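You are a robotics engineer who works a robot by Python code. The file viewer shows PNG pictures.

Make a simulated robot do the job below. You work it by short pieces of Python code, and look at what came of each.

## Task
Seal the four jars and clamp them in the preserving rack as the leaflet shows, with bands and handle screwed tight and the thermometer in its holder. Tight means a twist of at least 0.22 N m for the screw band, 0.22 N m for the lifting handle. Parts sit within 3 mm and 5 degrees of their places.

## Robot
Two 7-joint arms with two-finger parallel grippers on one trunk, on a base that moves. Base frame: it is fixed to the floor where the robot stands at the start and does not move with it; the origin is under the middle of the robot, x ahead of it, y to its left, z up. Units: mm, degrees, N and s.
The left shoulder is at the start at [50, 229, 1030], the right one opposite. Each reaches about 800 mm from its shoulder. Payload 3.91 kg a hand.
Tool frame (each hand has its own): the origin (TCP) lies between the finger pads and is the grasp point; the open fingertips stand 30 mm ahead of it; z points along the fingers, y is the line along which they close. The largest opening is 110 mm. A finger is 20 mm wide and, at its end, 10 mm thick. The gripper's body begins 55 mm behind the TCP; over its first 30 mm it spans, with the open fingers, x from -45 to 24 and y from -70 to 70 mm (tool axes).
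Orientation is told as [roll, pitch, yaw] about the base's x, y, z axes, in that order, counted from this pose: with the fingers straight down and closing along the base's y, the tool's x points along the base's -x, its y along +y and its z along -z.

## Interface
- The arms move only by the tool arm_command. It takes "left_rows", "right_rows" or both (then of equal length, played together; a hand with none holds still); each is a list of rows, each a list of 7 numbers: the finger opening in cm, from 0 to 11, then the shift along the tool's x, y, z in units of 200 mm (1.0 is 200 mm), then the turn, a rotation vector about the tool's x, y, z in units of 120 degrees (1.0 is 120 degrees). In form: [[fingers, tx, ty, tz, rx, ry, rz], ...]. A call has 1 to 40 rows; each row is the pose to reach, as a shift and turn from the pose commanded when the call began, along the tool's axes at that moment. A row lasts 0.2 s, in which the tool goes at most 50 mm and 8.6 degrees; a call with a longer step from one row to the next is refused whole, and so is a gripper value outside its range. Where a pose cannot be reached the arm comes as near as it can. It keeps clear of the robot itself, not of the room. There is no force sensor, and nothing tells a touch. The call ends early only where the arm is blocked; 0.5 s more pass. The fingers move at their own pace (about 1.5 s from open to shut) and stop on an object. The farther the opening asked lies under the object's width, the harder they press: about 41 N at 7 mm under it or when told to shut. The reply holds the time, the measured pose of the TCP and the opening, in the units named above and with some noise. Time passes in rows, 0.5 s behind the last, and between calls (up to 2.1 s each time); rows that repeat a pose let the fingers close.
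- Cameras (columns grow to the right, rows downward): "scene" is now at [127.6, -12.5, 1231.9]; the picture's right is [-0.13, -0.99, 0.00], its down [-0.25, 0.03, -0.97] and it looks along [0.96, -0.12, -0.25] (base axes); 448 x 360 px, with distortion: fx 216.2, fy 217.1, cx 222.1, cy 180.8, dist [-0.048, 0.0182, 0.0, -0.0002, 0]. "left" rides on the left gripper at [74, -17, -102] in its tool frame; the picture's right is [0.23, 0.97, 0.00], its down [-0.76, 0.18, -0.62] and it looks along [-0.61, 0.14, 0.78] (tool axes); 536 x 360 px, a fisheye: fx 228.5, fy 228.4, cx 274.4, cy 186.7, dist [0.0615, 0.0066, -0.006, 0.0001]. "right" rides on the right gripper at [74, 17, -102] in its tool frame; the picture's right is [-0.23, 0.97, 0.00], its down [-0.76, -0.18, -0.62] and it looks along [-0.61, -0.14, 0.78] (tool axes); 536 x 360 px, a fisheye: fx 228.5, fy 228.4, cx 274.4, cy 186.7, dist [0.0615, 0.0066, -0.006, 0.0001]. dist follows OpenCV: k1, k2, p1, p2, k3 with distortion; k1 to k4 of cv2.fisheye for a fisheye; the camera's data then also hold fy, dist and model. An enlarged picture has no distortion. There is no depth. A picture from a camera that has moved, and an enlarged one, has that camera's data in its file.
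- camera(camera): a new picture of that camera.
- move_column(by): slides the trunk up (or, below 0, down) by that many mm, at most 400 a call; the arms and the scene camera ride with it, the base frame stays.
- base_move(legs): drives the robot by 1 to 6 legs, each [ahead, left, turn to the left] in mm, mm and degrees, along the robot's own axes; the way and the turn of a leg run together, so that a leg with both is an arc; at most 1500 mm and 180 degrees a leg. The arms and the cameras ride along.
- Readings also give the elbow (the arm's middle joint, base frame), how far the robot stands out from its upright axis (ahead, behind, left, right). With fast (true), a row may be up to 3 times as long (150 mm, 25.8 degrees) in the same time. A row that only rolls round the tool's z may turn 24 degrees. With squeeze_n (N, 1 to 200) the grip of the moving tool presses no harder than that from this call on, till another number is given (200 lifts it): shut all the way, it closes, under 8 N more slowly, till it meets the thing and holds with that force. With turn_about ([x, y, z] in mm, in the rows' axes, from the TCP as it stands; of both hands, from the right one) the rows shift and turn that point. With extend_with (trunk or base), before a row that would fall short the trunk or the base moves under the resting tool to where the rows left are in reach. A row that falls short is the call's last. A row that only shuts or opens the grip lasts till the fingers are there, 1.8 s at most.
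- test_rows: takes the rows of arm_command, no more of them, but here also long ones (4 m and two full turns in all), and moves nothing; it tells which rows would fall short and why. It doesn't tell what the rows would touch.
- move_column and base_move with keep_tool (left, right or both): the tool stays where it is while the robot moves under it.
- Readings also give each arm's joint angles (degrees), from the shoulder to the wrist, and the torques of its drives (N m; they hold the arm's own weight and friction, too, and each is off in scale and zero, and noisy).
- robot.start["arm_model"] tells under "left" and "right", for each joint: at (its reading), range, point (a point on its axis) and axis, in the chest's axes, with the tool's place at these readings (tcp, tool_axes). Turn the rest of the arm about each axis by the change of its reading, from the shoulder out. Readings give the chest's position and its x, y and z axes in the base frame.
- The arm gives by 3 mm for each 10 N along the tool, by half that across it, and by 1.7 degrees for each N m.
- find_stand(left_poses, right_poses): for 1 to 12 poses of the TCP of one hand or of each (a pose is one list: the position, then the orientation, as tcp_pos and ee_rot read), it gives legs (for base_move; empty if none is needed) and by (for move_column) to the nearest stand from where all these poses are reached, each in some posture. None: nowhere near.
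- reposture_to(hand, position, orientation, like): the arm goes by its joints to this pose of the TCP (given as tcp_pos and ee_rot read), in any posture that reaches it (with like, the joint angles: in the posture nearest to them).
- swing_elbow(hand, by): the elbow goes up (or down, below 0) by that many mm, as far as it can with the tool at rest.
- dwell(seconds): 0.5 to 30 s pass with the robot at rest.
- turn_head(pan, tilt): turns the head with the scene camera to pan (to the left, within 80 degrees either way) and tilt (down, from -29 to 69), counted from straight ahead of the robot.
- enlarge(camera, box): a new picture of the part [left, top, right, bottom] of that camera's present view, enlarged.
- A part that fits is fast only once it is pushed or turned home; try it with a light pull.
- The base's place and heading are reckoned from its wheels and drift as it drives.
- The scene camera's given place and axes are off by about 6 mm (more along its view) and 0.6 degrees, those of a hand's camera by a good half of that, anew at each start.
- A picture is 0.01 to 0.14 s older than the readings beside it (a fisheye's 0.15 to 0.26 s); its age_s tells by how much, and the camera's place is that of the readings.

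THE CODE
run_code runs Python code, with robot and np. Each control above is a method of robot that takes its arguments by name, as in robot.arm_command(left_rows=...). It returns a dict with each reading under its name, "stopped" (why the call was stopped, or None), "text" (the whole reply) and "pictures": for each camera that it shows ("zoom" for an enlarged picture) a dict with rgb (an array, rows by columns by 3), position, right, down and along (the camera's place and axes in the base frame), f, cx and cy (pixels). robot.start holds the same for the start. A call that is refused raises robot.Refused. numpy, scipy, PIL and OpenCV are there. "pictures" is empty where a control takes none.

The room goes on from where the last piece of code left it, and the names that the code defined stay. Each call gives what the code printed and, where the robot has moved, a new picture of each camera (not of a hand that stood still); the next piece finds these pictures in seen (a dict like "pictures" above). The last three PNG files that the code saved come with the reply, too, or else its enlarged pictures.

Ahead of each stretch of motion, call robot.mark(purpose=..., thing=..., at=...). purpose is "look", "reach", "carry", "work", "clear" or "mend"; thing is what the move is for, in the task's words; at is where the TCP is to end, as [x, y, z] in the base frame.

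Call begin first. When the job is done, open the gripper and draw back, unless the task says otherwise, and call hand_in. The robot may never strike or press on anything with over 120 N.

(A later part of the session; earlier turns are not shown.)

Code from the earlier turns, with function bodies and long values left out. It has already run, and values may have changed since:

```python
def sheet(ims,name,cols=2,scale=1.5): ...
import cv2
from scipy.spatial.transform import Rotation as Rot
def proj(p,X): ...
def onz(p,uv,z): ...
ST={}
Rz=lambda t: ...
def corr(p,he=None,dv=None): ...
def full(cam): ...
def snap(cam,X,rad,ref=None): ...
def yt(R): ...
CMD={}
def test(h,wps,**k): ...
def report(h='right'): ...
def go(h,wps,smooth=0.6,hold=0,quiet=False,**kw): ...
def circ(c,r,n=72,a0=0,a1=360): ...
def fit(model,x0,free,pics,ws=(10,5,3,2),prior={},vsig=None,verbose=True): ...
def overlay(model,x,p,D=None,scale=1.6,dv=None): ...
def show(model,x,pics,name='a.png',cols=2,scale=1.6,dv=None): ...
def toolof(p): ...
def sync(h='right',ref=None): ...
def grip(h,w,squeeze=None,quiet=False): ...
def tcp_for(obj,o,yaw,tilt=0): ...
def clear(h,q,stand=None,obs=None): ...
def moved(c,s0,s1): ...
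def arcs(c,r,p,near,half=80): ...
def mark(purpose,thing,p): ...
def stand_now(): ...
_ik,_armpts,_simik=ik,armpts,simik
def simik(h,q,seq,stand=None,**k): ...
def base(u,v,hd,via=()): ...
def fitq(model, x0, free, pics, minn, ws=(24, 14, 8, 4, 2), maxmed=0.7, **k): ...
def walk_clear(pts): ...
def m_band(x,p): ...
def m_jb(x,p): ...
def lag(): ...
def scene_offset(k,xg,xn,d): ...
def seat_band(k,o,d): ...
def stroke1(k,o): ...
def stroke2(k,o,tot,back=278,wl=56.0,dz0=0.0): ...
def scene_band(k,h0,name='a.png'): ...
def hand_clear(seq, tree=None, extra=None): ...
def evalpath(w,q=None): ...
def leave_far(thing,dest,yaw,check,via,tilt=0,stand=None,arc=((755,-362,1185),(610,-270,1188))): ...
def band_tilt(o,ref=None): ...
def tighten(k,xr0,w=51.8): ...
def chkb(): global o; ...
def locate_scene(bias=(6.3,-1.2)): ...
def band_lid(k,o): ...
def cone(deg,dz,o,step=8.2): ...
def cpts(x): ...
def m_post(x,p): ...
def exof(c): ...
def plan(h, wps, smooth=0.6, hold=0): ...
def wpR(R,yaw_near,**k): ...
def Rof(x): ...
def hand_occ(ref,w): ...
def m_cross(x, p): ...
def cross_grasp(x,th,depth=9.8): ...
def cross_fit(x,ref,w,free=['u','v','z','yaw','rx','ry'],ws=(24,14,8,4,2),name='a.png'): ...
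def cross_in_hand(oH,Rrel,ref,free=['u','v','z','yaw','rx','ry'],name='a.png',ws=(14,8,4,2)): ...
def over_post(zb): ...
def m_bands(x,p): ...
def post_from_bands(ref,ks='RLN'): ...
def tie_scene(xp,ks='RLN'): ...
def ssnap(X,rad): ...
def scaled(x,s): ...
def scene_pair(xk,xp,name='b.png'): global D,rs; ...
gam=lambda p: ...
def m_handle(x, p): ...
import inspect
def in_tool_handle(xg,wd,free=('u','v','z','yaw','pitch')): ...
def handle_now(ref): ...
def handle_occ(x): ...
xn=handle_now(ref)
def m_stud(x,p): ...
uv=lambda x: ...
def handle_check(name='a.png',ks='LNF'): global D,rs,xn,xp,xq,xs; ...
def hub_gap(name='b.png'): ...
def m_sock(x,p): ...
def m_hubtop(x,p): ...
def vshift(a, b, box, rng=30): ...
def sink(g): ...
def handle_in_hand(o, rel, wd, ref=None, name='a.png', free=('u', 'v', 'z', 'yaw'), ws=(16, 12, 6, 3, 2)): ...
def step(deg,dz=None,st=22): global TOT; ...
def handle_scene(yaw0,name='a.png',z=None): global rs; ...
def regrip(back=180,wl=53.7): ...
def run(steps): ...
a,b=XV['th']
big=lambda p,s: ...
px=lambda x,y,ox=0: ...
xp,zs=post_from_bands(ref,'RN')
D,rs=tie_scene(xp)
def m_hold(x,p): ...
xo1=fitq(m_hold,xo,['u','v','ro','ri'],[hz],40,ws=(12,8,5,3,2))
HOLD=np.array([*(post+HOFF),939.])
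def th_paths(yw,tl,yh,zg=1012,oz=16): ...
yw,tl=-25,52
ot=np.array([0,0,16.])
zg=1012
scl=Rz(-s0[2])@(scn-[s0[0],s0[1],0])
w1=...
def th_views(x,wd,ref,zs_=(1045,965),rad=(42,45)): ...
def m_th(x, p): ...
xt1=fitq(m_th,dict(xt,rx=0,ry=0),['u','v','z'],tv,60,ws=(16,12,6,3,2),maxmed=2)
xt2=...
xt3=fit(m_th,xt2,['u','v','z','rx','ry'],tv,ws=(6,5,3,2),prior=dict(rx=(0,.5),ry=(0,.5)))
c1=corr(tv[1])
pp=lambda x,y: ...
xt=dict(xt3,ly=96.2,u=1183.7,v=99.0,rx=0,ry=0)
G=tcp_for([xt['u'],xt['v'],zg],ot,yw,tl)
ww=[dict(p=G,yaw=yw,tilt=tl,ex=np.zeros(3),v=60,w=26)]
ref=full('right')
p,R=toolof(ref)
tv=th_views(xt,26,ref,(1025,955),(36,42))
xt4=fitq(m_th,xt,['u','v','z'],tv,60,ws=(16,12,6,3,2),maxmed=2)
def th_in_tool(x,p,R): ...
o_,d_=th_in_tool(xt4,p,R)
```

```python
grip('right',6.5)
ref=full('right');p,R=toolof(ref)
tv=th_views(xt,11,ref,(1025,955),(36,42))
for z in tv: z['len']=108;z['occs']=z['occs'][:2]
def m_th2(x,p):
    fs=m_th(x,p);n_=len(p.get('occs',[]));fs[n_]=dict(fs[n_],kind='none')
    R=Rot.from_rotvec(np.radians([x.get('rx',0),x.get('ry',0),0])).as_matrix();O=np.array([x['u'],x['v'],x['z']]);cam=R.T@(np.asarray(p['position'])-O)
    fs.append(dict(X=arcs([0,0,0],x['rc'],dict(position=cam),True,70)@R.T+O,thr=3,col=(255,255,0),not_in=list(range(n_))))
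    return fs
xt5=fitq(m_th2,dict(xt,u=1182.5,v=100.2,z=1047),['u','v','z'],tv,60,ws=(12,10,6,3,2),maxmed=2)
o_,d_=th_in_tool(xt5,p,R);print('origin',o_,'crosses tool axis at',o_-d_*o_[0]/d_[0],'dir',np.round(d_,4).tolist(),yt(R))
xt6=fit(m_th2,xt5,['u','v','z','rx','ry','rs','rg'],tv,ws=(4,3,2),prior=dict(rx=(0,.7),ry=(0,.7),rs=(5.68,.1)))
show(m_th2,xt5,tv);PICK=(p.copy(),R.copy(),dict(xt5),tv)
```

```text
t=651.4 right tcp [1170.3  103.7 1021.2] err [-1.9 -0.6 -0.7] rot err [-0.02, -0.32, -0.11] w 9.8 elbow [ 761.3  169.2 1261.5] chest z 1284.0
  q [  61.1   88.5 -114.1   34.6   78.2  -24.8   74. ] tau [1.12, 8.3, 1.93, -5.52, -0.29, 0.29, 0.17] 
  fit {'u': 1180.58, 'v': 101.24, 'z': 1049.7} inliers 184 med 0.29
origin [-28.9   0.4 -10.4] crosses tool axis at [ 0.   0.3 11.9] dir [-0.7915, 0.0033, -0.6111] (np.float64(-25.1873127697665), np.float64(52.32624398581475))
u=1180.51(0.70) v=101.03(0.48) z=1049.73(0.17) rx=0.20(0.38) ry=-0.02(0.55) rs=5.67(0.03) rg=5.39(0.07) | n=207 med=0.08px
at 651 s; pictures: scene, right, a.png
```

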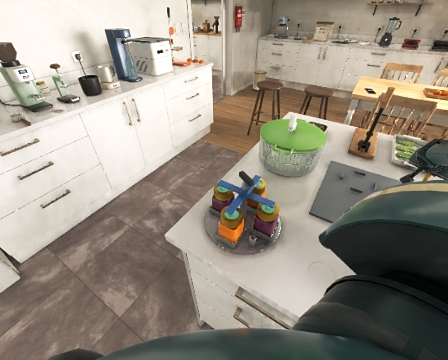

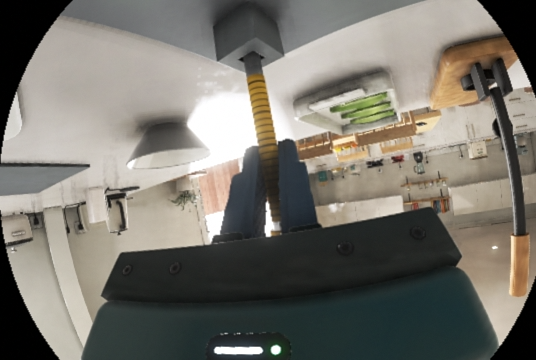

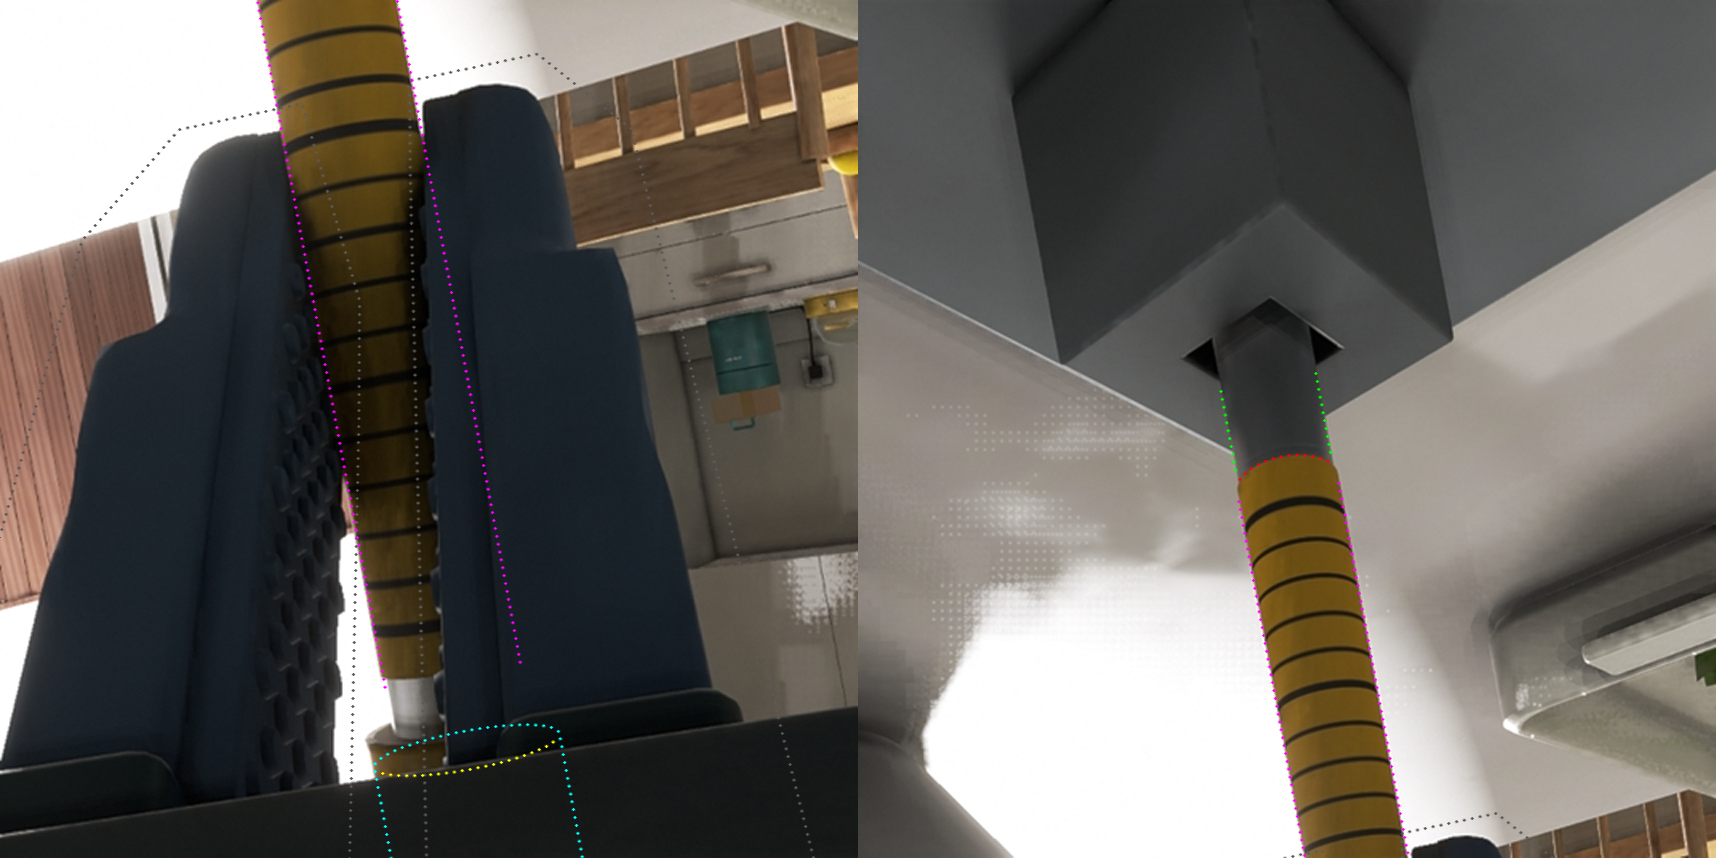

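```python
c=CMD['right'];keepC=c;q0=np.array(ST['right_joint angles']);s0=stand_now();cz=ST['chest position'][2]
ot=np.array([0,0,14.]);TL=52.3
def stage1(M,yM): return [dict(p=keepC['p']+[0,0,45],v=50,keep=True),dict(p=keepC['p']+[-25,10,85],v=150),dict(p=M,yaw=yM)]
def stage2(p0,y0,yh):
    Gp=tcp_for(HOLD+[0,0,zg-906.5],ot,yh,tl);mid=np.array([(p0[0]+Gp[0])/2,min(425,(p0[1]+Gp[1])/2),1115])
    return [dict(p=mid,yaw=(y0+yh)/2),dict(p=Gp+[5,-50,45],yaw=yh-4),dict(p=Gp+[0,0,10],yaw=yh,v=80),dict(p=Gp-[0,0,31])],Gp
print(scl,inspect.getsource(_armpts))
try:
  for M,yM in (([1000,200,1125],0),([950,250,1125],15)):
    CMD['right']=keepC;sq=plan('right',stage1(M,yM));o_=simik('right',q0,sq,None);qL=o_[-1][0];cL=dict(sq[-1])
    print('stage1',M,min(clear('right',q_)[0] for q_,e in o_),np.round(qL))
    for su,sv,sh in [(u_,v_,h_) for u_ in(150,100,50) for v_ in(330,400,470) for h_ in(48,58,68)]:
        st_=[su,sv,sh,cz];sc=np.array([su,sv,0])+Rz(sh)@scl;az=np.degrees(np.arctan2(*(HOLD-sc)[[1,0]]))
        if az-sh<-64: continue
        CMD['right']=moved(cL,s0,[su,sv,sh])
        wk=min(clear('right',qL,[*(np.array(s0)+(np.array(st_[:3])-s0)*t),cz])[0] for t in np.linspace(0,1,4))
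        if wk<30: continue
        for yh in(45,60,75):
            ww,Gp=stage2(CMD['right']['p'],CMD['right']['yaw'],yh)
            sq=plan('right',ww);o_=simik('right',qL,sq,st_);Q=np.array([q_ for q_,e in o_])
            cl=min(clear('right',q_,st_)[0] for q_ in Q[::2])
            if max(e for q_,e in o_)<1 and cl>30: print((su,sv,sh),yh,'from',np.round(CMD['right']['p'][:2]),'walk',wk,'clear',cl,'j4max',round(Q[:,3].max()),'min|j6|',round(abs(Q[:,5]).min()),'end',np.round(Q[-1]).astype(int).tolist(),'az',round(az),'rel',round(az-sh),'dist',round(np.linalg.norm(HOLD-sc)))
finally: CMD['right']=keepC
```

```text
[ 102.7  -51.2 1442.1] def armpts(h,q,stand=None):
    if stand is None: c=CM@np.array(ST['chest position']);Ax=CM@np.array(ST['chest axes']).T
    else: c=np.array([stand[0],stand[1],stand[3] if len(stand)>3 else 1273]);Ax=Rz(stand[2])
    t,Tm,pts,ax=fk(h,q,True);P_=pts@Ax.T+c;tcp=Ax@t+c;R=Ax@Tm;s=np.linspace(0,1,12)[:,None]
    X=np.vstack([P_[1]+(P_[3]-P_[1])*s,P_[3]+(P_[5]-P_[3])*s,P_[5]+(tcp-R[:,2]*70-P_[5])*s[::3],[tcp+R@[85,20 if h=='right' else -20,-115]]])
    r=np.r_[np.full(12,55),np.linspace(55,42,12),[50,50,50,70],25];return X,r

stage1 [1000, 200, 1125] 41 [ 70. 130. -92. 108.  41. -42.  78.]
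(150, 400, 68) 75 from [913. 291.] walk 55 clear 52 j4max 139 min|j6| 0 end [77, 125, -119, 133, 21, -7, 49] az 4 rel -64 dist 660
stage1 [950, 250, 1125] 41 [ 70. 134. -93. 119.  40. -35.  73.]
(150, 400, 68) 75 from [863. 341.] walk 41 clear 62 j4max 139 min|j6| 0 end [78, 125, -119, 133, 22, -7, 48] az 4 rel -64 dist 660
at 651 s; pictures: none, as the robot has not moved
```

```python
try:
  for M,yM in (([1000,260,1135],5),):
    CMD['right']=keepC;sq=plan('right',stage1(M,yM));o_=simik('right',q0,sq,None);qL=o_[-1][0];cL=dict(sq[-1])
    print('stage1',M,[clear('right',q_)[0] for q_,e in o_],np.round(qL))
    for su,sv,sh in [(u_,v_,h_) for u_ in(170,120,60) for v_ in(300,370,440) for h_ in(56,64,72,80)]:
        st_=[su,sv,sh,cz];sc=np.array([su,sv,0])+Rz(sh)@scl;az=np.degrees(np.arctan2(*(HOLD-sc)[[1,0]]))
        if az-sh<-67 or az-sh>-52: continue
        CMD['right']=moved(cL,s0,[su,sv,sh])
        wk=min(clear('right',qL,[*(np.array(s0)+(np.array(st_[:3])-s0)*t),cz])[0] for t in np.linspace(0,1,4))
        for yh in(55,70,85):
            ww,Gp=stage2(CMD['right']['p'],CMD['right']['yaw'],yh)
            sq=plan('right',ww);o_=simik('right',qL,sq,st_);Q=np.array([q_ for q_,e in o_])
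            cl=[clear('right',q_,st_)[0] for q_ in Q[::2]]
            if max(e for q_,e in o_)<1: print((su,sv,sh),yh,'from',np.round(CMD['right']['p'][:2]),'walk',wk,'clear',min(cl),cl[-1],'j4max',round(Q[:,3].max()),'min|j6|',round(abs(Q[:,5]).min()),'end',np.round(Q[-1]).astype(int).tolist(),'az',round(az),'rel',round(az-sh),'dist',round(np.linalg.norm(HOLD-sc)))
finally: CMD['right']=keepC
```

```text
stage1 [1000, 260, 1135] [41, 44, 47, 51, 54, 60, 67, 74, 79, 80, 80, 79, 77, 76, 75] [ 70. 124. -88. 109.  43. -46.  76.]
(170, 300, 72) 85 from [935. 304.] walk 65 clear 62 65 j4max 138 min|j6| 6 end [76, 112, -114, 130, 21, -11, 54] az 17 rel -55 dist 663
(170, 300, 80) 85 from [927. 411.] walk 73 clear 80 80 j4max 139 min|j6| 0 end [78, 126, -119, 132, 25, -7, 46] az 15 rel -65 dist 668
(170, 370, 64) 85 from [928. 268.] walk 59 clear 42 85 j4max 137 min|j6| 0 end [67, 111, -107, 131, 27, -5, 44] az 10 rel -54 dist 647
(170, 370, 72) 85 from [935. 374.] walk 71 clear 90 90 j4max 138 min|j6| 0 end [70, 124, -115, 132, 27, 0, 40] az 8 rel -64 dist 653
(170, 440, 56) 70 from [906. 233.] walk 29 clear 16 118 j4max 143 min|j6| 8 end [81, 114, -121, 136, 13, -16, 57] az 2 rel -54 dist 638
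(170, 440, 56) 85 from [906. 233.] walk 29 clear 14 98 j4max 135 min|j6| 2 end [48, 110, -93, 129, 31, 4, 38] az 2 rel -54 dist 638
(170, 440, 64) 70 from [928. 338.] walk 69 clear 94 125 j4max 143 min|j6| 1 end [82, 129, -125, 138, 18, -11, 48] az 0 rel -64 dist 644
(170, 440, 64) 85 from [928. 338.] walk 69 clear 89 108 j4max 135 min|j6| 1 end [59, 122, -109, 130, 29, 8, 36] az 0 rel -64 dist 644
(120, 300, 72) 55 from [885. 304.] walk 46 clear 46 111 j4max 141 min|j6| 41 end [77, 105, -114, 133, 1, -43, 93] az 15 rel -57 dist 695
(120, 300, 72) 70 from [885. 304.] walk 46 clear 46 103 j4max 136 min|j6| 20 end [82, 111, -117, 128, 12, -22, 71] az 15 rel -57 dist 695
(120, 300, 72) 85 from [885. 304.] walk 46 clear 45 87 j4max 128 min|j6| 1 end [61, 109, -100, 121, 37, -2, 42] az 15 rel -57 dist 695
(120, 300, 80) 55 from [877. 411.] walk 69 clear 109 125 j4max 143 min|j6| 35 end [90, 123, -126, 135, 3, -39, 83] az 14 rel -66 dist 701
(120, 300, 80) 70 from [877. 411.] walk 69 clear 109 110 j4max 137 min|j6| 14 end [87, 127, -122, 130, 18, -18, 60] az 14 rel -66 dist 701
(120, 300, 80) 85 from [877. 411.] walk 69 clear 97 99 j4max 129 min|j6| 3 end [67, 122, -110, 122, 35, 3, 42] az 14 rel -66 dist 701
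(120, 370, 64) 55 from [878. 268.] walk 21 clear 21 131 j4max 142 min|j6| 34 end [80, 107, -118, 134, 1, -37, 87] az 9 rel -55 dist 679
(120, 370, 64) 70 from [878. 268.] walk 21 clear 21 114 j4max 136 min|j6| 12 end [80, 111, -116, 129, 16, -16, 62] az 9 rel -55 dist 679
(120, 370, 64) 85 from [878. 268.] walk 21 clear 21 103 j4max 128 min|j6| 1 end [44, 109, -87, 121, 39, 5, 38] az 9 rel -55 dist 679
(120, 370, 72) 55 from [885. 374.] walk 68 clear 105 142 j4max 143 min|j6| 28 end [90, 125, -127, 137, 5, -32, 75] az 7 rel -65 dist 685
(120, 370, 72) 70 from [885. 374.] walk 68 clear 101 125 j4max 136 min|j6| 5 end [83, 126, -120, 130, 22, -12, 53] az 7 rel -65 dist 685
(120, 370, 72) 85 from [885. 374.] walk 68 clear 98 106 j4max 128 min|j6| 3 end [57, 120, -105, 122, 36, 9, 38] az 7 rel -65 dist 685
(120, 440, 56) 55 from [856. 233.] walk -9 clear -9 151 j4max 141 min|j6| 25 end [82, 109, -120, 134, 4, -29, 78] az 2 rel -54 dist 670
(120, 440, 56) 70 from [856. 233.] walk -9 clear -9 131 j4max 133 min|j6| 2 end [72, 110, -110, 127, 25, -9, 51] az 2 rel -54 dist 670
(120, 440, 56) 85 from [856. 233.] walk -9 clear -9 111 j4max 125 min|j6| 2 end [26, 109, -72, 119, 34, 13, 41] az 2 rel -54 dist 670
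(120, 440, 64) 55 from [878. 338.] walk 67 clear 80 157 j4max 142 min|j6| 19 end [89, 127, -126, 136, 10, -25, 65] az 0 rel -64 dist 676
(120, 440, 64) 70 from [878. 338.] walk 67 clear 80 135 j4max 134 min|j6| 0 end [75, 123, -116, 129, 28, -5, 45] az 0 rel -64 dist 676
(120, 440, 64) 85 from [878. 338.] walk 67 clear 78 117 j4max 125 min|j6| 3 end [45, 118, -96, 121, 35, 17, 37] az 0 rel -64 dist 676
(60, 300, 72) 55 from [825. 304.] walk 27 clear 30 144 j4max 130 min|j6| 32 end [78, 106, -111, 123, 9, -32, 86] az 14 rel -58 dist 736
(60, 300, 72) 70 from [825. 304.] walk 27 clear 29 124 j4max 124 min|j6| 10 end [76, 109, -109, 116, 27, -12, 59] az 14 rel -58 dist 736
(60, 300, 72) 85 from [825. 304.] walk 27 clear 28 110 j4max 117 min|j6| 1 end [26, 108, -72, 108, 46, 12, 41] az 14 rel -58 dist 736
(60, 370, 64) 55 from [818. 268.] walk 2 clear 5 153 j4max 130 min|j6| 26 end [78, 106, -112, 124, 10, -27, 80] az 8 rel -56 dist 721
(60, 370, 64) 70 from [818. 268.] walk 2 clear 4 131 j4max 124 min|j6| 2 end [68, 107, -103, 117, 34, -7, 49] az 8 rel -56 dist 721
(60, 370, 64) 85 from [818. 268.] walk 2 clear 4 117 j4max 118 min|j6| 2 end [15, 108, -62, 108, 39, 17, 45] az 8 rel -56 dist 721
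(60, 370, 72) 55 from [825. 374.] walk 67 clear 96 161 j4max 132 min|j6| 20 end [87, 122, -120, 126, 15, -24, 69] az 6 rel -66 dist 727
(60, 370, 72) 70 from [825. 374.] walk 67 clear 96 140 j4max 124 min|j6| 1 end [73, 120, -111, 118, 35, -3, 45] az 6 rel -66 dist 727
(60, 370, 72) 85 from [825. 374.] walk 67 clear 95 116 j4max 117 min|j6| 0 end [38, 115, -90, 110, 41, 21, 40] az 6 rel -66 dist 727
(60, 440, 56) 55 from [796. 233.] walk -15 clear -11 167 j4max 129 min|j6| 18 end [77, 106, -111, 123, 15, -20, 71] az 1 rel -55 dist 711
(60, 440, 56) 70 from [796. 233.] walk -15 clear -12 143 j4max 122 min|j6| 1 end [45, 105, -84, 115, 45, 1, 38] az 1 rel -55 dist 711
(60, 440, 56) 85 from [796. 233.] walk -15 clear -12 116 j4max 118 min|j6| 1 end [3, 108, -52, 106, 32, 22, 49] az 1 rel -55 dist 711
(60, 440, 64) 55 from [818. 338.] walk 56 clear 71 169 j4max 130 min|j6| 12 end [85, 121, -119, 125, 20, -17, 61] az 0 rel -64 dist 717
(60, 440, 64) 70 from [818. 338.] walk 56 clear 70 141 j4max 122 min|j6| 2 end [60, 116, -103, 117, 41, 5, 39] az 0 rel -64 dist 717
(60, 440, 64) 85 from [818. 338.] walk 56 clear 70 117 j4max 117 min|j6| 2 end [28, 114, -82, 108, 37, 26, 42] az 0 rel -64 dist 717
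at 651 s; pictures: none, as the robot has not moved
```

```python
STH=(125,385,66);YT=65
M=[1030,290,1140]
w1=stage1(M,8)
sq=plan('right',w1);o_=simik('right',q0,sq,None);qL=o_[-1][0];cL=dict(sq[-1])
print([np.round(s_['p']-keepC['p'],1).tolist() for s_ in sq[:8]])
print(evalpath(w1),test('right',w1))
try:
    st_=[*STH,cz];CMD['right']=moved(cL,s0,STH)
    print('walk',[clear('right',qL,[*(np.array(s0)+(np.array(STH)-s0)*t),cz])[0] for t in np.linspace(0,1,5)],CMD['right']['p'])
    ww,Gp=stage2(CMD['right']['p'],CMD['right']['yaw'],YT);sq=plan('right',ww);o_=simik('right',qL,sq,st_);Q=np.array([q_ for q_,e in o_])
    print([clear('right',q_,st_)[0] for q_ in Q],Q[:,3].round(),Q[:,5].round(),max(e for q_,e in o_))
finally: CMD['right']=keepC
```

```text
[[0.0, 0.0, 1.6], [0.0, 0.0, 6.4], [0.0, 0.0, 14.0], [0.0, 0.0, 23.5], [-0.3, 0.1, 33.8], [-4.4, 1.7, 47.1], [-13.3, 6.9, 63.4], [-29.4, 22.2, 79.6]]
{'rows': 15, 'arm': [41, 149], 'hand': 173, 'err': 0.0, 'j4': 102, 'j7': 70} (15, 'every row is in reach')
walk [84, 75, 72, 77, 88] [ 917.2  338.3 1140. ]
[89, 90, 87, 89, 97, 106, 115, 125, 136, 146, 154, 150, 142, 134, 128, 125] [103. 107. 111. 117. 122. 127. 131. 135. 138. 139. 139. 138. 136. 135. 133. 133.] [-45. -43. -40. -37. -33. -29. -24. -19. -17. -16. -17. -19. -20. -21. -21. -21.] 4.1382633578908315e-13
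at 651 s; pictures: scene
```

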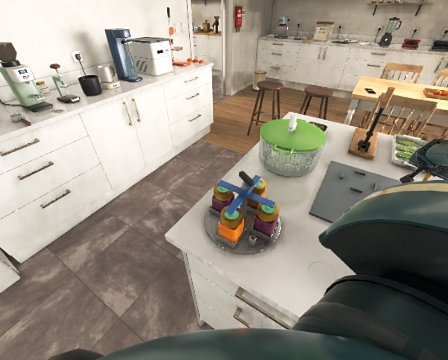

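```python
rs_=full('scene');Pw=onz(rs_,np.array([[349,152],[374,159],[378,134],[356,128.]]),915);print(Pw)
assert Pw[:,0].min()>1130 and Pw[:,1].min()>260
w1=[dict(p=keepC['p']+[0,0,55],v=55,keep=True),dict(p=keepC['p']+[-30,12,92],v=150),dict(p=M,yaw=8)]
print(evalpath(w1))
mark('carry','thermometer',tcp_for(HOLD+[0,0,zg-939+3],ot,YT,tl))
go('right',w1,hold=1);print('clear',clear('right',ST['right_joint angles']))
ref=full('right');p,R=toolof(ref)
o_pick,d_pick=th_in_tool(PICK[2],PICK[0],PICK[1])
def th_now(p,R,o_,d_,base=None):
    O=p+R@o_;d=R@d_;rv=np.cross([0,0,1],d);rv=np.degrees(rv/np.linalg.norm(rv)*np.arcsin(np.linalg.norm(rv)))
    return dict(base or xt,u=O[0],v=O[1],z=O[2],rx=rv[0],ry=rv[1])
xn=th_now(p,R,o_pick,d_pick)
z=snap('right',[xn['u'],xn['v'],xn['z']-120],36,ref);z['occs']=[]
sheet([big(z,1.7),overlay(m_th,xn,z,scale=1.7)],'a.png',2,1)
```

```text
[[1342.5  352.5  915. ]
 [1343.3  248.4  915. ]
 [1622.2  249.3  915. ]
 [1631.6  358.5  915. ]]
Traceback (most recent call last):
  File "code244", line 2, in <module>
    assert Pw[:,0].min()>1130 and Pw[:,1].min()>260
           ^^^^^^^^^^^^^^^^^^^^^^^^^^^^^^^^^^^^^^^^
AssertionError
at 651 s; pictures: none, as the robot has not moved
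```

```python
w1=[dict(p=keepC['p']+[0,0,55],v=55,keep=True),dict(p=keepC['p']+[-30,12,92],v=150),dict(p=M,yaw=8)]
print(evalpath(w1))
mark('carry','thermometer',tcp_for(HOLD+[0,0,zg-939+3],ot,YT,tl))
go('right',w1,hold=1);print('clear',clear('right',ST['right_joint angles']))
ref=full('right');p,R=toolof(ref)
o_pick,d_pick=th_in_tool(PICK[2],PICK[0],PICK[1])
def th_now(p,R,o_,d_,base=None):
    O=p+R@o_;d=R@d_;rv=np.cross([0,0,1],d);rv=np.degrees(rv/np.linalg.norm(rv)*np.arcsin(np.linalg.norm(rv)))
    return dict(base or xt,u=O[0],v=O[1],z=O[2],rx=rv[0],ry=rv[1])
xn=th_now(p,R,o_pick,d_pick)
z=snap('right',[xn['u'],xn['v'],xn['z']-120],36,ref);z['occs']=[]
sheet([big(z,1.7),overlay(m_th,xn,z,scale=1.7)],'a.png',2,1)
```

```text
{'rows': 15, 'arm': [42, 148], 'hand': 173, 'err': 0.0, 'j4': 102, 'j7': 69}
t=655.0 right tcp [1028.5  289.5 1139.1] err [-1.5 -0.5 -0.9] rot err [-0.43, -0.06, -0.12] w 9.8 elbow [ 687.9   51.  1321.2] chest z 1284.7
  q [ 73.6 117.6 -87.1 102.2  45.6 -46.9  69.4] tau [0.04, 4.81, 6.24, -1.58, -0.58, 0.36, 0.18] 
clear [80, 178]
at 655 s; pictures: scene, right, a.png
```

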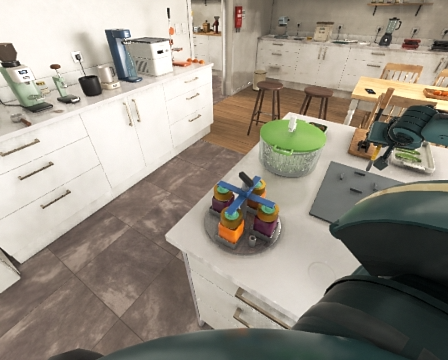

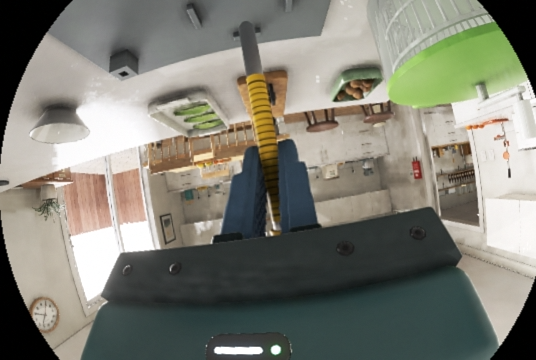

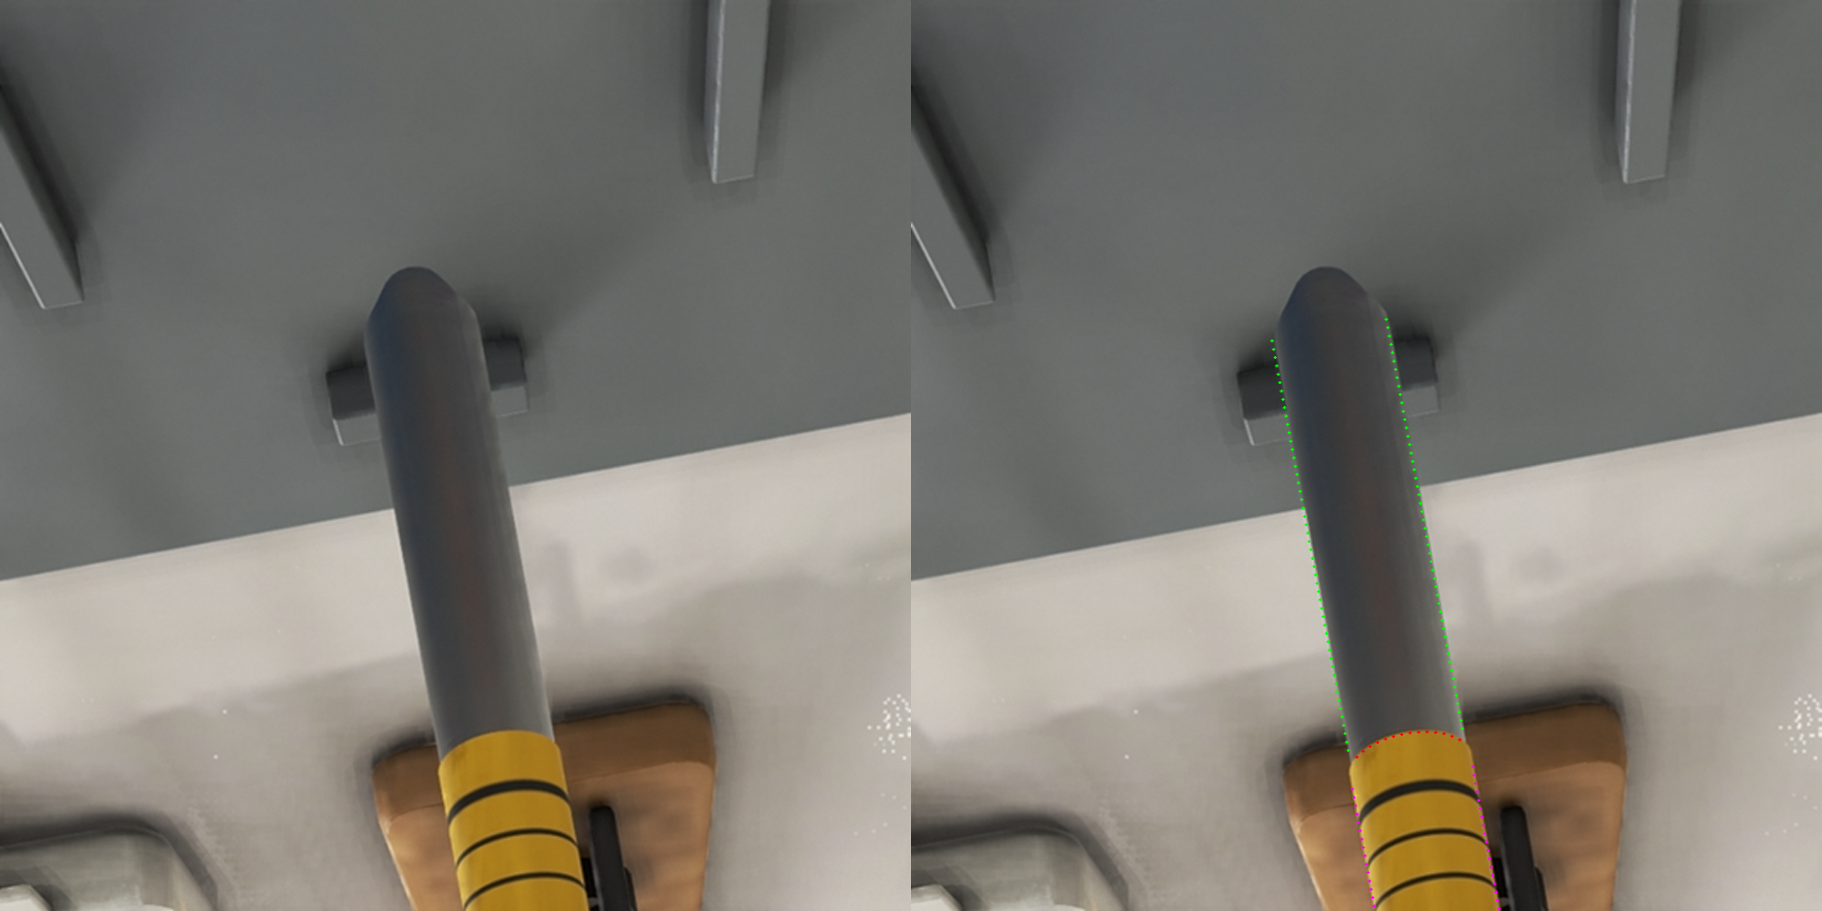

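```python
assert walk_clear([STH])>45
base(*STH)
report('right');print(clear('right',ST['right_joint angles']))
rs=full('scene');print(proj(rs,np.array([HOLD,HOLD+[0,0,170]])))
ref=full('right');p,R=toolof(ref);xn=th_now(p,R,o_pick,d_pick);print(proj(rs,np.array([[xn['u'],xn['v'],xn['z']],[xn['u'],xn['v'],xn['z']-140]])))
```

```text
walk clearance [[71, 162]]
stand [127.4 383.7  65.9] 
t=657.1 right tcp [ 918.1  333.8 1140.5] err [-0.8 -0.6  0.5] rot err [-0.43, -0.05, -0.11] w 9.8 elbow [ 566.4  109.5 1323.6] chest z 1284.7
  q [ 73.6 117.6 -87.1 102.2  45.6 -46.8  69.4] tau [-0.23, 3.97, 6.21, -1.99, -0.47, 0.33, 0.14] 
[85, 304]
[[284.2 223. ]
 [297.  178.5]]
[[387.4 131. ]
 [366.6 170.5]]
at 657 s; pictures: scene, right, left
```

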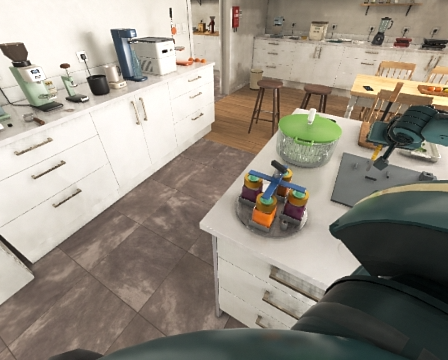

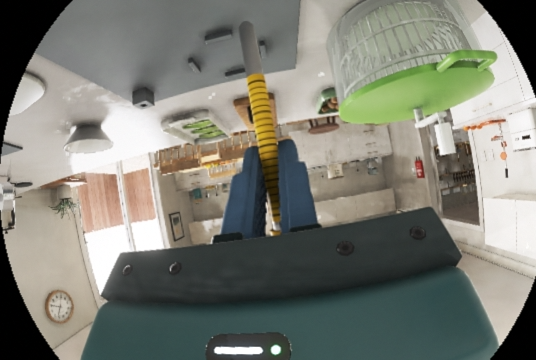

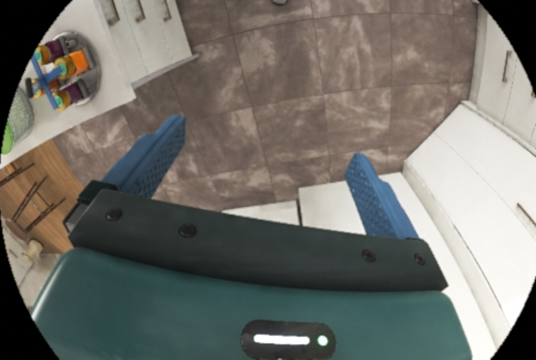

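```python
xp_old=dict(xp);D_old=D.copy()
Dn,rs=tie_scene(xp_old)
off=Dn-D_old;print('odometry shift',off)
HOLD2=HOLD+[off[0],off[1],0]
hs=snap('scene',HOLD+Dn-[0,0,10],26,rs);hs['position']=hs['position']-Dn
xo2=fitq(m_hold,dict(xo1,u=HOLD[0]+.5,v=HOLD[1]+1.2,z=939.3),['u','v'],[hs],30,ws=(12,8,5,3,2),maxmed=1.5)
sheet([overlay(m_hold,xo2,hs,scale=2)],'a.png',1,1)
o_true,d_true=th_in_tool(dict(xt,u=1182.3,v=100.1,z=1047.7),PICK[0],PICK[1]);otip=o_true-d_true*140.5;print('tip in tool',otip)
c=CMD['right']
Gp=tcp_for(HOLD2+[0,0,12],otip,YT,TL);print(Gp)
mid=np.array([(c['p'][0]+Gp[0])/2,400,1120])
w2=[dict(p=mid,yaw=(c['yaw']+YT)/2+4,tilt=TL),dict(p=Gp+[5,-50,32],yaw=YT-2),dict(p=Gp,yaw=YT,v=70)]
print(evalpath(w2),test('right',w2+[dict(p=Gp-[0,0,45])]))
sq=plan('right',w2);print([np.round(s_['p']+s_['R']@otip).tolist() for s_ in sq])
```

```text
fit {'u': 736.95, 'v': 575.51, 'z': -2.67, 'dyaw': -0.19} inliers 661 med 0.4
scene shift [ 8.3 -0.7 -3. ] dyaw -0.1
odometry shift [ 0.6 -1.6  0.4]
  fit {'u': 663.05, 'v': 509.78} inliers 86 med 0.19
tip in tool [82.7 -0.4 78.3]
[ 658.   496.9 1064.3]
{'rows': 15, 'arm': [76, 305], 'hand': 70, 'err': 0.0, 'j4': 139, 'j7': 46} (17, 'every row is in reach')
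[[924.0, 338.0, 1026.0], [909.0, 347.0, 1023.0], [883.0, 361.0, 1020.0], [851.0, 378.0, 1015.0], [819.0, 395.0, 1010.0], [785.0, 411.0, 1004.0], [749.0, 426.0, 998.0], [714.0, 440.0, 991.0], [686.0, 453.0, 984.0], [671.0, 466.0, 977.0], [666.0, 478.0, 970.0], [665.0, 490.0, 962.0], [664.0, 499.0, 956.0], [663.0, 505.0, 952.0], [663.0, 507.0, 951.0]]
at 657 s; pictures: scene, a.png
```

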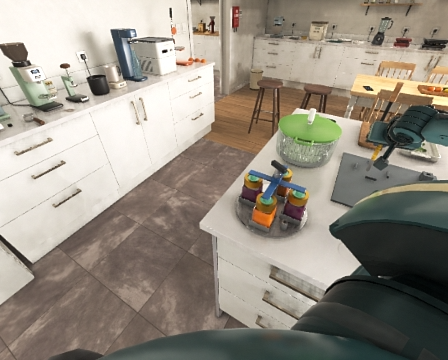

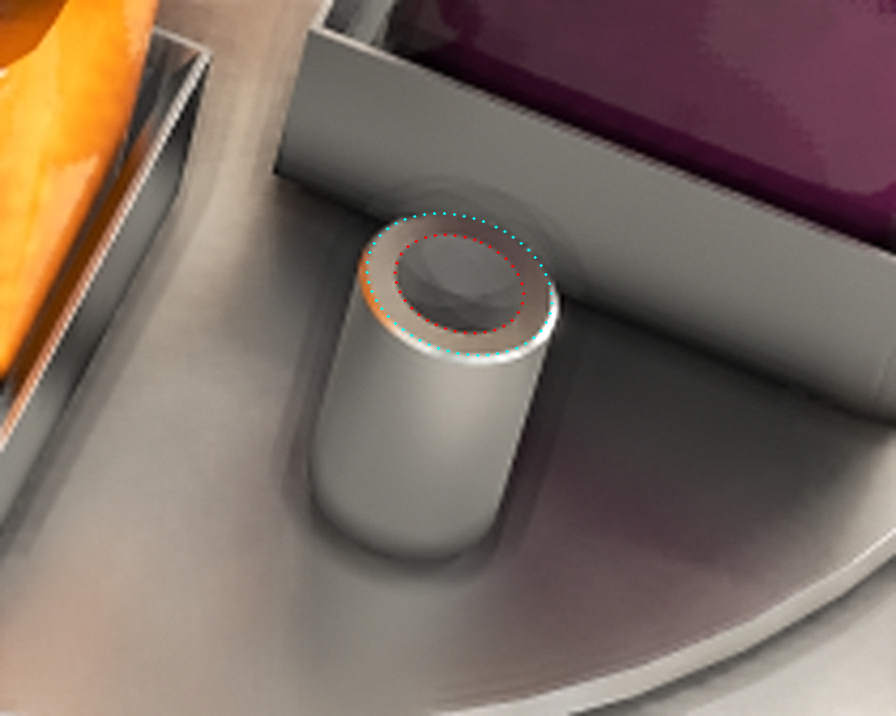

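```python
w2=[dict(p=mid+[0,-8,0],yaw=(c['yaw']+YT)/2+4,tilt=TL),dict(p=Gp+[3,-56,36],yaw=YT-1),dict(p=Gp,yaw=YT,v=70)]
print(evalpath(w2),test('right',w2))
mark('carry','thermometer',Gp-[0,0,42])
go('right',w2,hold=1);print('clear',clear('right',ST['right_joint angles']))
ref=sync();p,R=toolof(ref)
hz=snap('right',HOLD2+[0,0,12],26,ref);rs=full('scene');hs=snap('scene',HOLD+Dn+[0,0,10],28,rs);hs2=snap('scene',HOLD+Dn+[0,0,85],100,rs)
sheet([cv2.resize(gam(z),None,fx=s_,fy=s_,interpolation=cv2.INTER_CUBIC) for z,s_ in((hz,1.6),(hs,2),(hs2,2))],'a.png',2,1)
```

```text
{'rows': 16, 'arm': [71, 305], 'hand': 65, 'err': 0.0, 'j4': 139, 'j7': 44} (16, 'every row is in reach')
t=660.9 right tcp [ 657.2  495.8 1064.7] err [-0.8 -1.1  0.4] rot err [-0.53, 0.04, -0.31] w 9.8 elbow [ 546.5   87.8 1300. ] chest z 1284.7
  q [  81.6  121.8 -110.7  137.3   30.1  -23.5   51.4] tau [-0.39, 0.85, 4.41, 0.22, -0.17, 0.72, 0.18] 
clear [143, 319]
actual-cmd [-0.61, 0.49, 1.17] [-0.53, 0.03, -0.39]
at 661 s; pictures: scene, right, a.png
```

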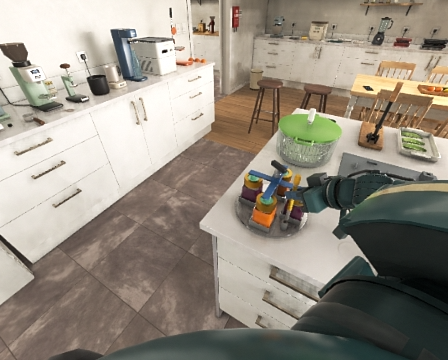

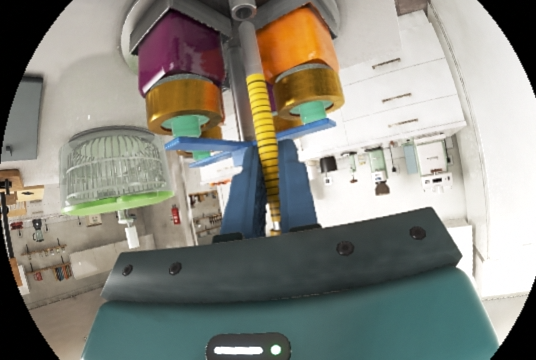

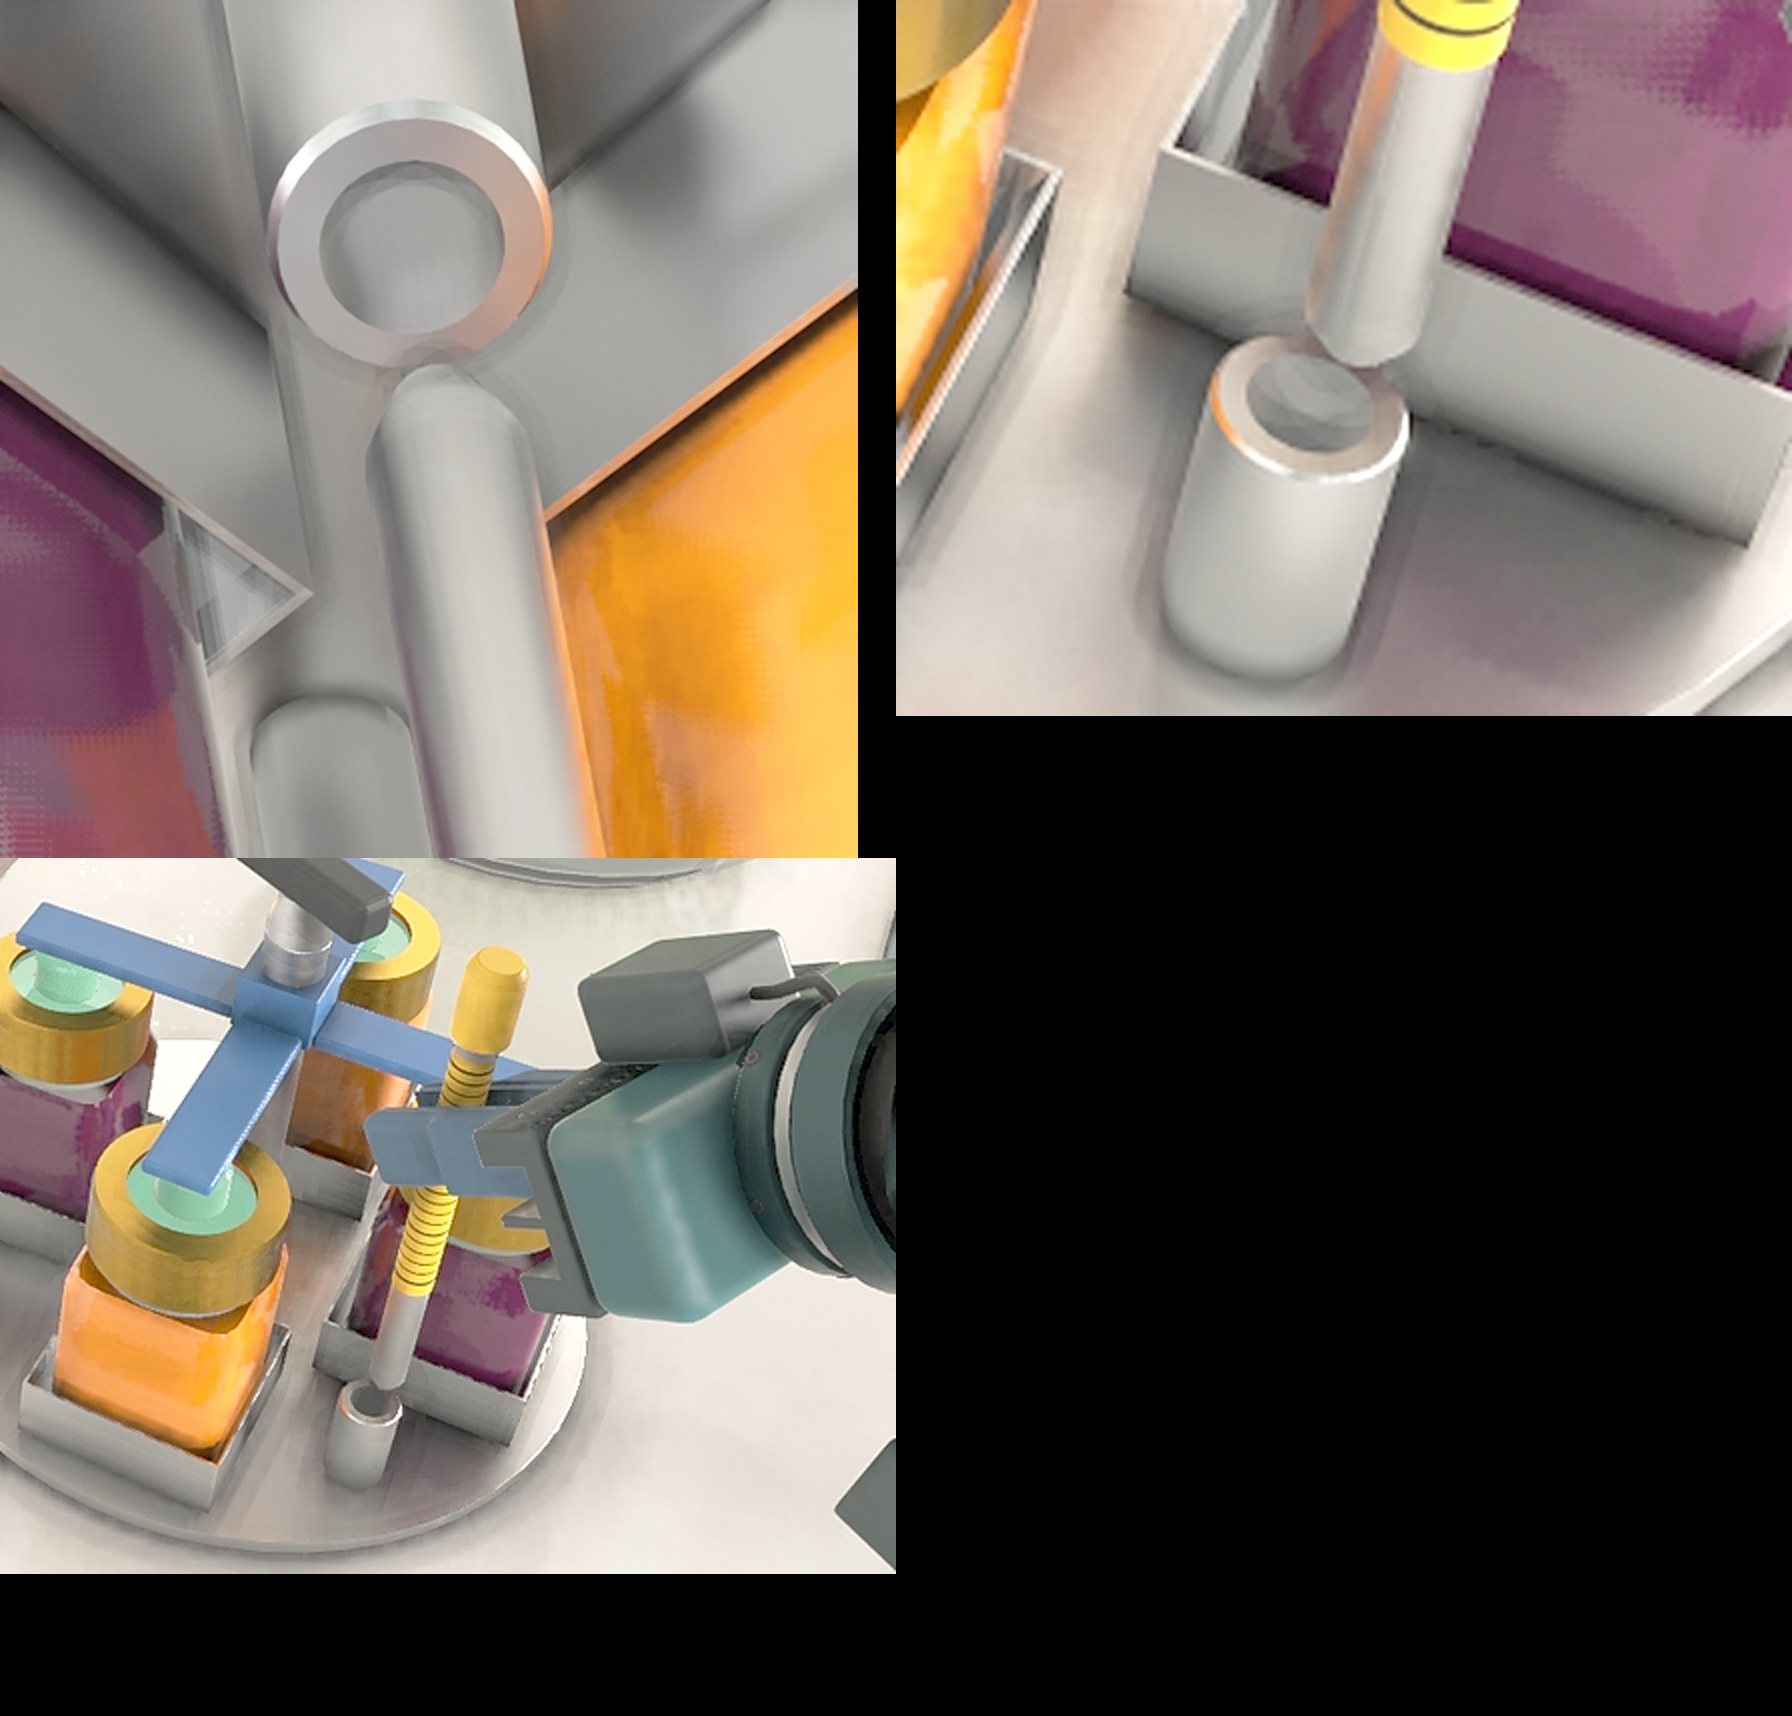

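```python
def th_check(xg,ztop=939.5,name='a.png',inside=False,ws=(24,14,8,4,2)):
    global rs,xoh,Dh
    ref=full('right');p,R=toolof(ref);rs=full('scene')
    hz=snap('right',np.array([xoh['u'],xoh['v'],ztop+12]),26,ref);hs=snap('scene',np.array([xoh['u'],xoh['v'],ztop+10])+Dh,28,rs)
    th_hull=lambda x:[np.vstack([circ([x['u'],x['v'],x['z']-zz],r_) for zz,r_ in((60,6.3),(min(x['lt']-5,x['z']-ztop),6.3),(min(x['lt'],x['z']-ztop),3.5))])]
    hz['occs']=th_hull(xg)
    xoh=fitq(m_hold,dict(xoh,z=ztop),['u','v'],[hz],30,ws=ws,maxmed=1.5)
    hs0=dict(hs,position=hs['position']-Dh,occs=th_hull(xg))
    xs_=fitq(m_hold,xoh,['u','v'],[hs0],20,ws=(14,10,6,3,2),maxmed=1.5);Dh=Dh+[xs_['u']-xoh['u'],xs_['v']-xoh['v'],0]
    S_=[hs,snap('scene',np.array([xg['u'],xg['v'],xg['z']-85])+Dh,36,rs),snap('scene',np.array([xg['u'],xg['v'],xg['z']+3])+Dh,30,rs)]
    Hv=[hz,snap('right',[xg['u'],xg['v'],xg['z']-75],36,ref)]
    occ=hand_occ(ref,10)
    for s_ in S_: s_['position']=s_['position']-Dh
    for s_ in S_+Hv: s_['occs']=[];s_['len']=min(xg['lt']-7,xg['z']-ztop-2)
    S_[1]['occs']=occ[:2];S_[2]['occs']=[occ[0 if (occ[0].mean(0)[0]<occ[1].mean(0)[0]) else 1]];S_[1]['occs']=S_[2]['occs'];Hv[1]['occs']=occ
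    x=fitq(m_th,xg,['u','v','z'],S_+Hv,100,ws=ws,maxmed=1.5)
    x=fit(m_th,x,['u','v','z','rx','ry','rs','rg','ly'],S_+Hv,ws=(5,3,2),prior=dict(rs=(5.7,.15),rg=(5.3,.15),ly=(96,1)))
    Rt=Rot.from_rotvec(np.radians([x['rx'],x['ry'],0])).as_matrix();tip=np.array([x['u'],x['v'],x['z']])-Rt[:,2]*x['lt']
    print('tip - holder',np.round(tip-[xoh['u'],xoh['v'],ztop],2).tolist(),'lean',round(x['rx'],2),round(x['ry'],2),'tip in tool',R.T@(tip-p),'D',Dh)
    both=lambda x_,p_:m_th(x_,p_)+m_hold(xoh,dict(p_,occs=[]))
    sheet([overlay(both,x,z_,scale=sc) for z_,sc in zip(Hv+S_,(1.2,1.2,1.4,1.4,1.4))],name,3,1)
    return x,tip,p,R
xoh=dict(xo1,u=HOLD2[0],v=HOLD2[1],z=939.5);Dh=Dn+[*(np.array([xo2['u'],xo2['v']])-HOLD2[:2]),0]
xg=th_now(p,R,o_true,d_true,dict(xt,lt=141,rg=5.3))
xf,tip,p,R=th_check(xg)
```

```text
fit {'u': 663.49, 'v': 508.81} inliers 197 med 0.18
  fit {'u': 663.01, 'v': 507.08} inliers 86 med 0.17
  fit {'u': 661.82, 'v': 507.69, 'z': 1091.87} inliers 344 med 0.74
u=662.46(0.10) v=507.84(0.05) z=1091.32(0.13) rx=-0.67(0.03) ry=0.21(0.06) rs=5.82(0.02) rg=5.51(0.02) ly=94.75(0.17) | n=689 med=0.23px
tip - holder [-1.54, -2.63, 10.83] lean -0.67 0.21 tip in tool [84.4  0.  78.9] D [ 7.7  0.3 -3. ]
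at 661 s; pictures: a.png
```

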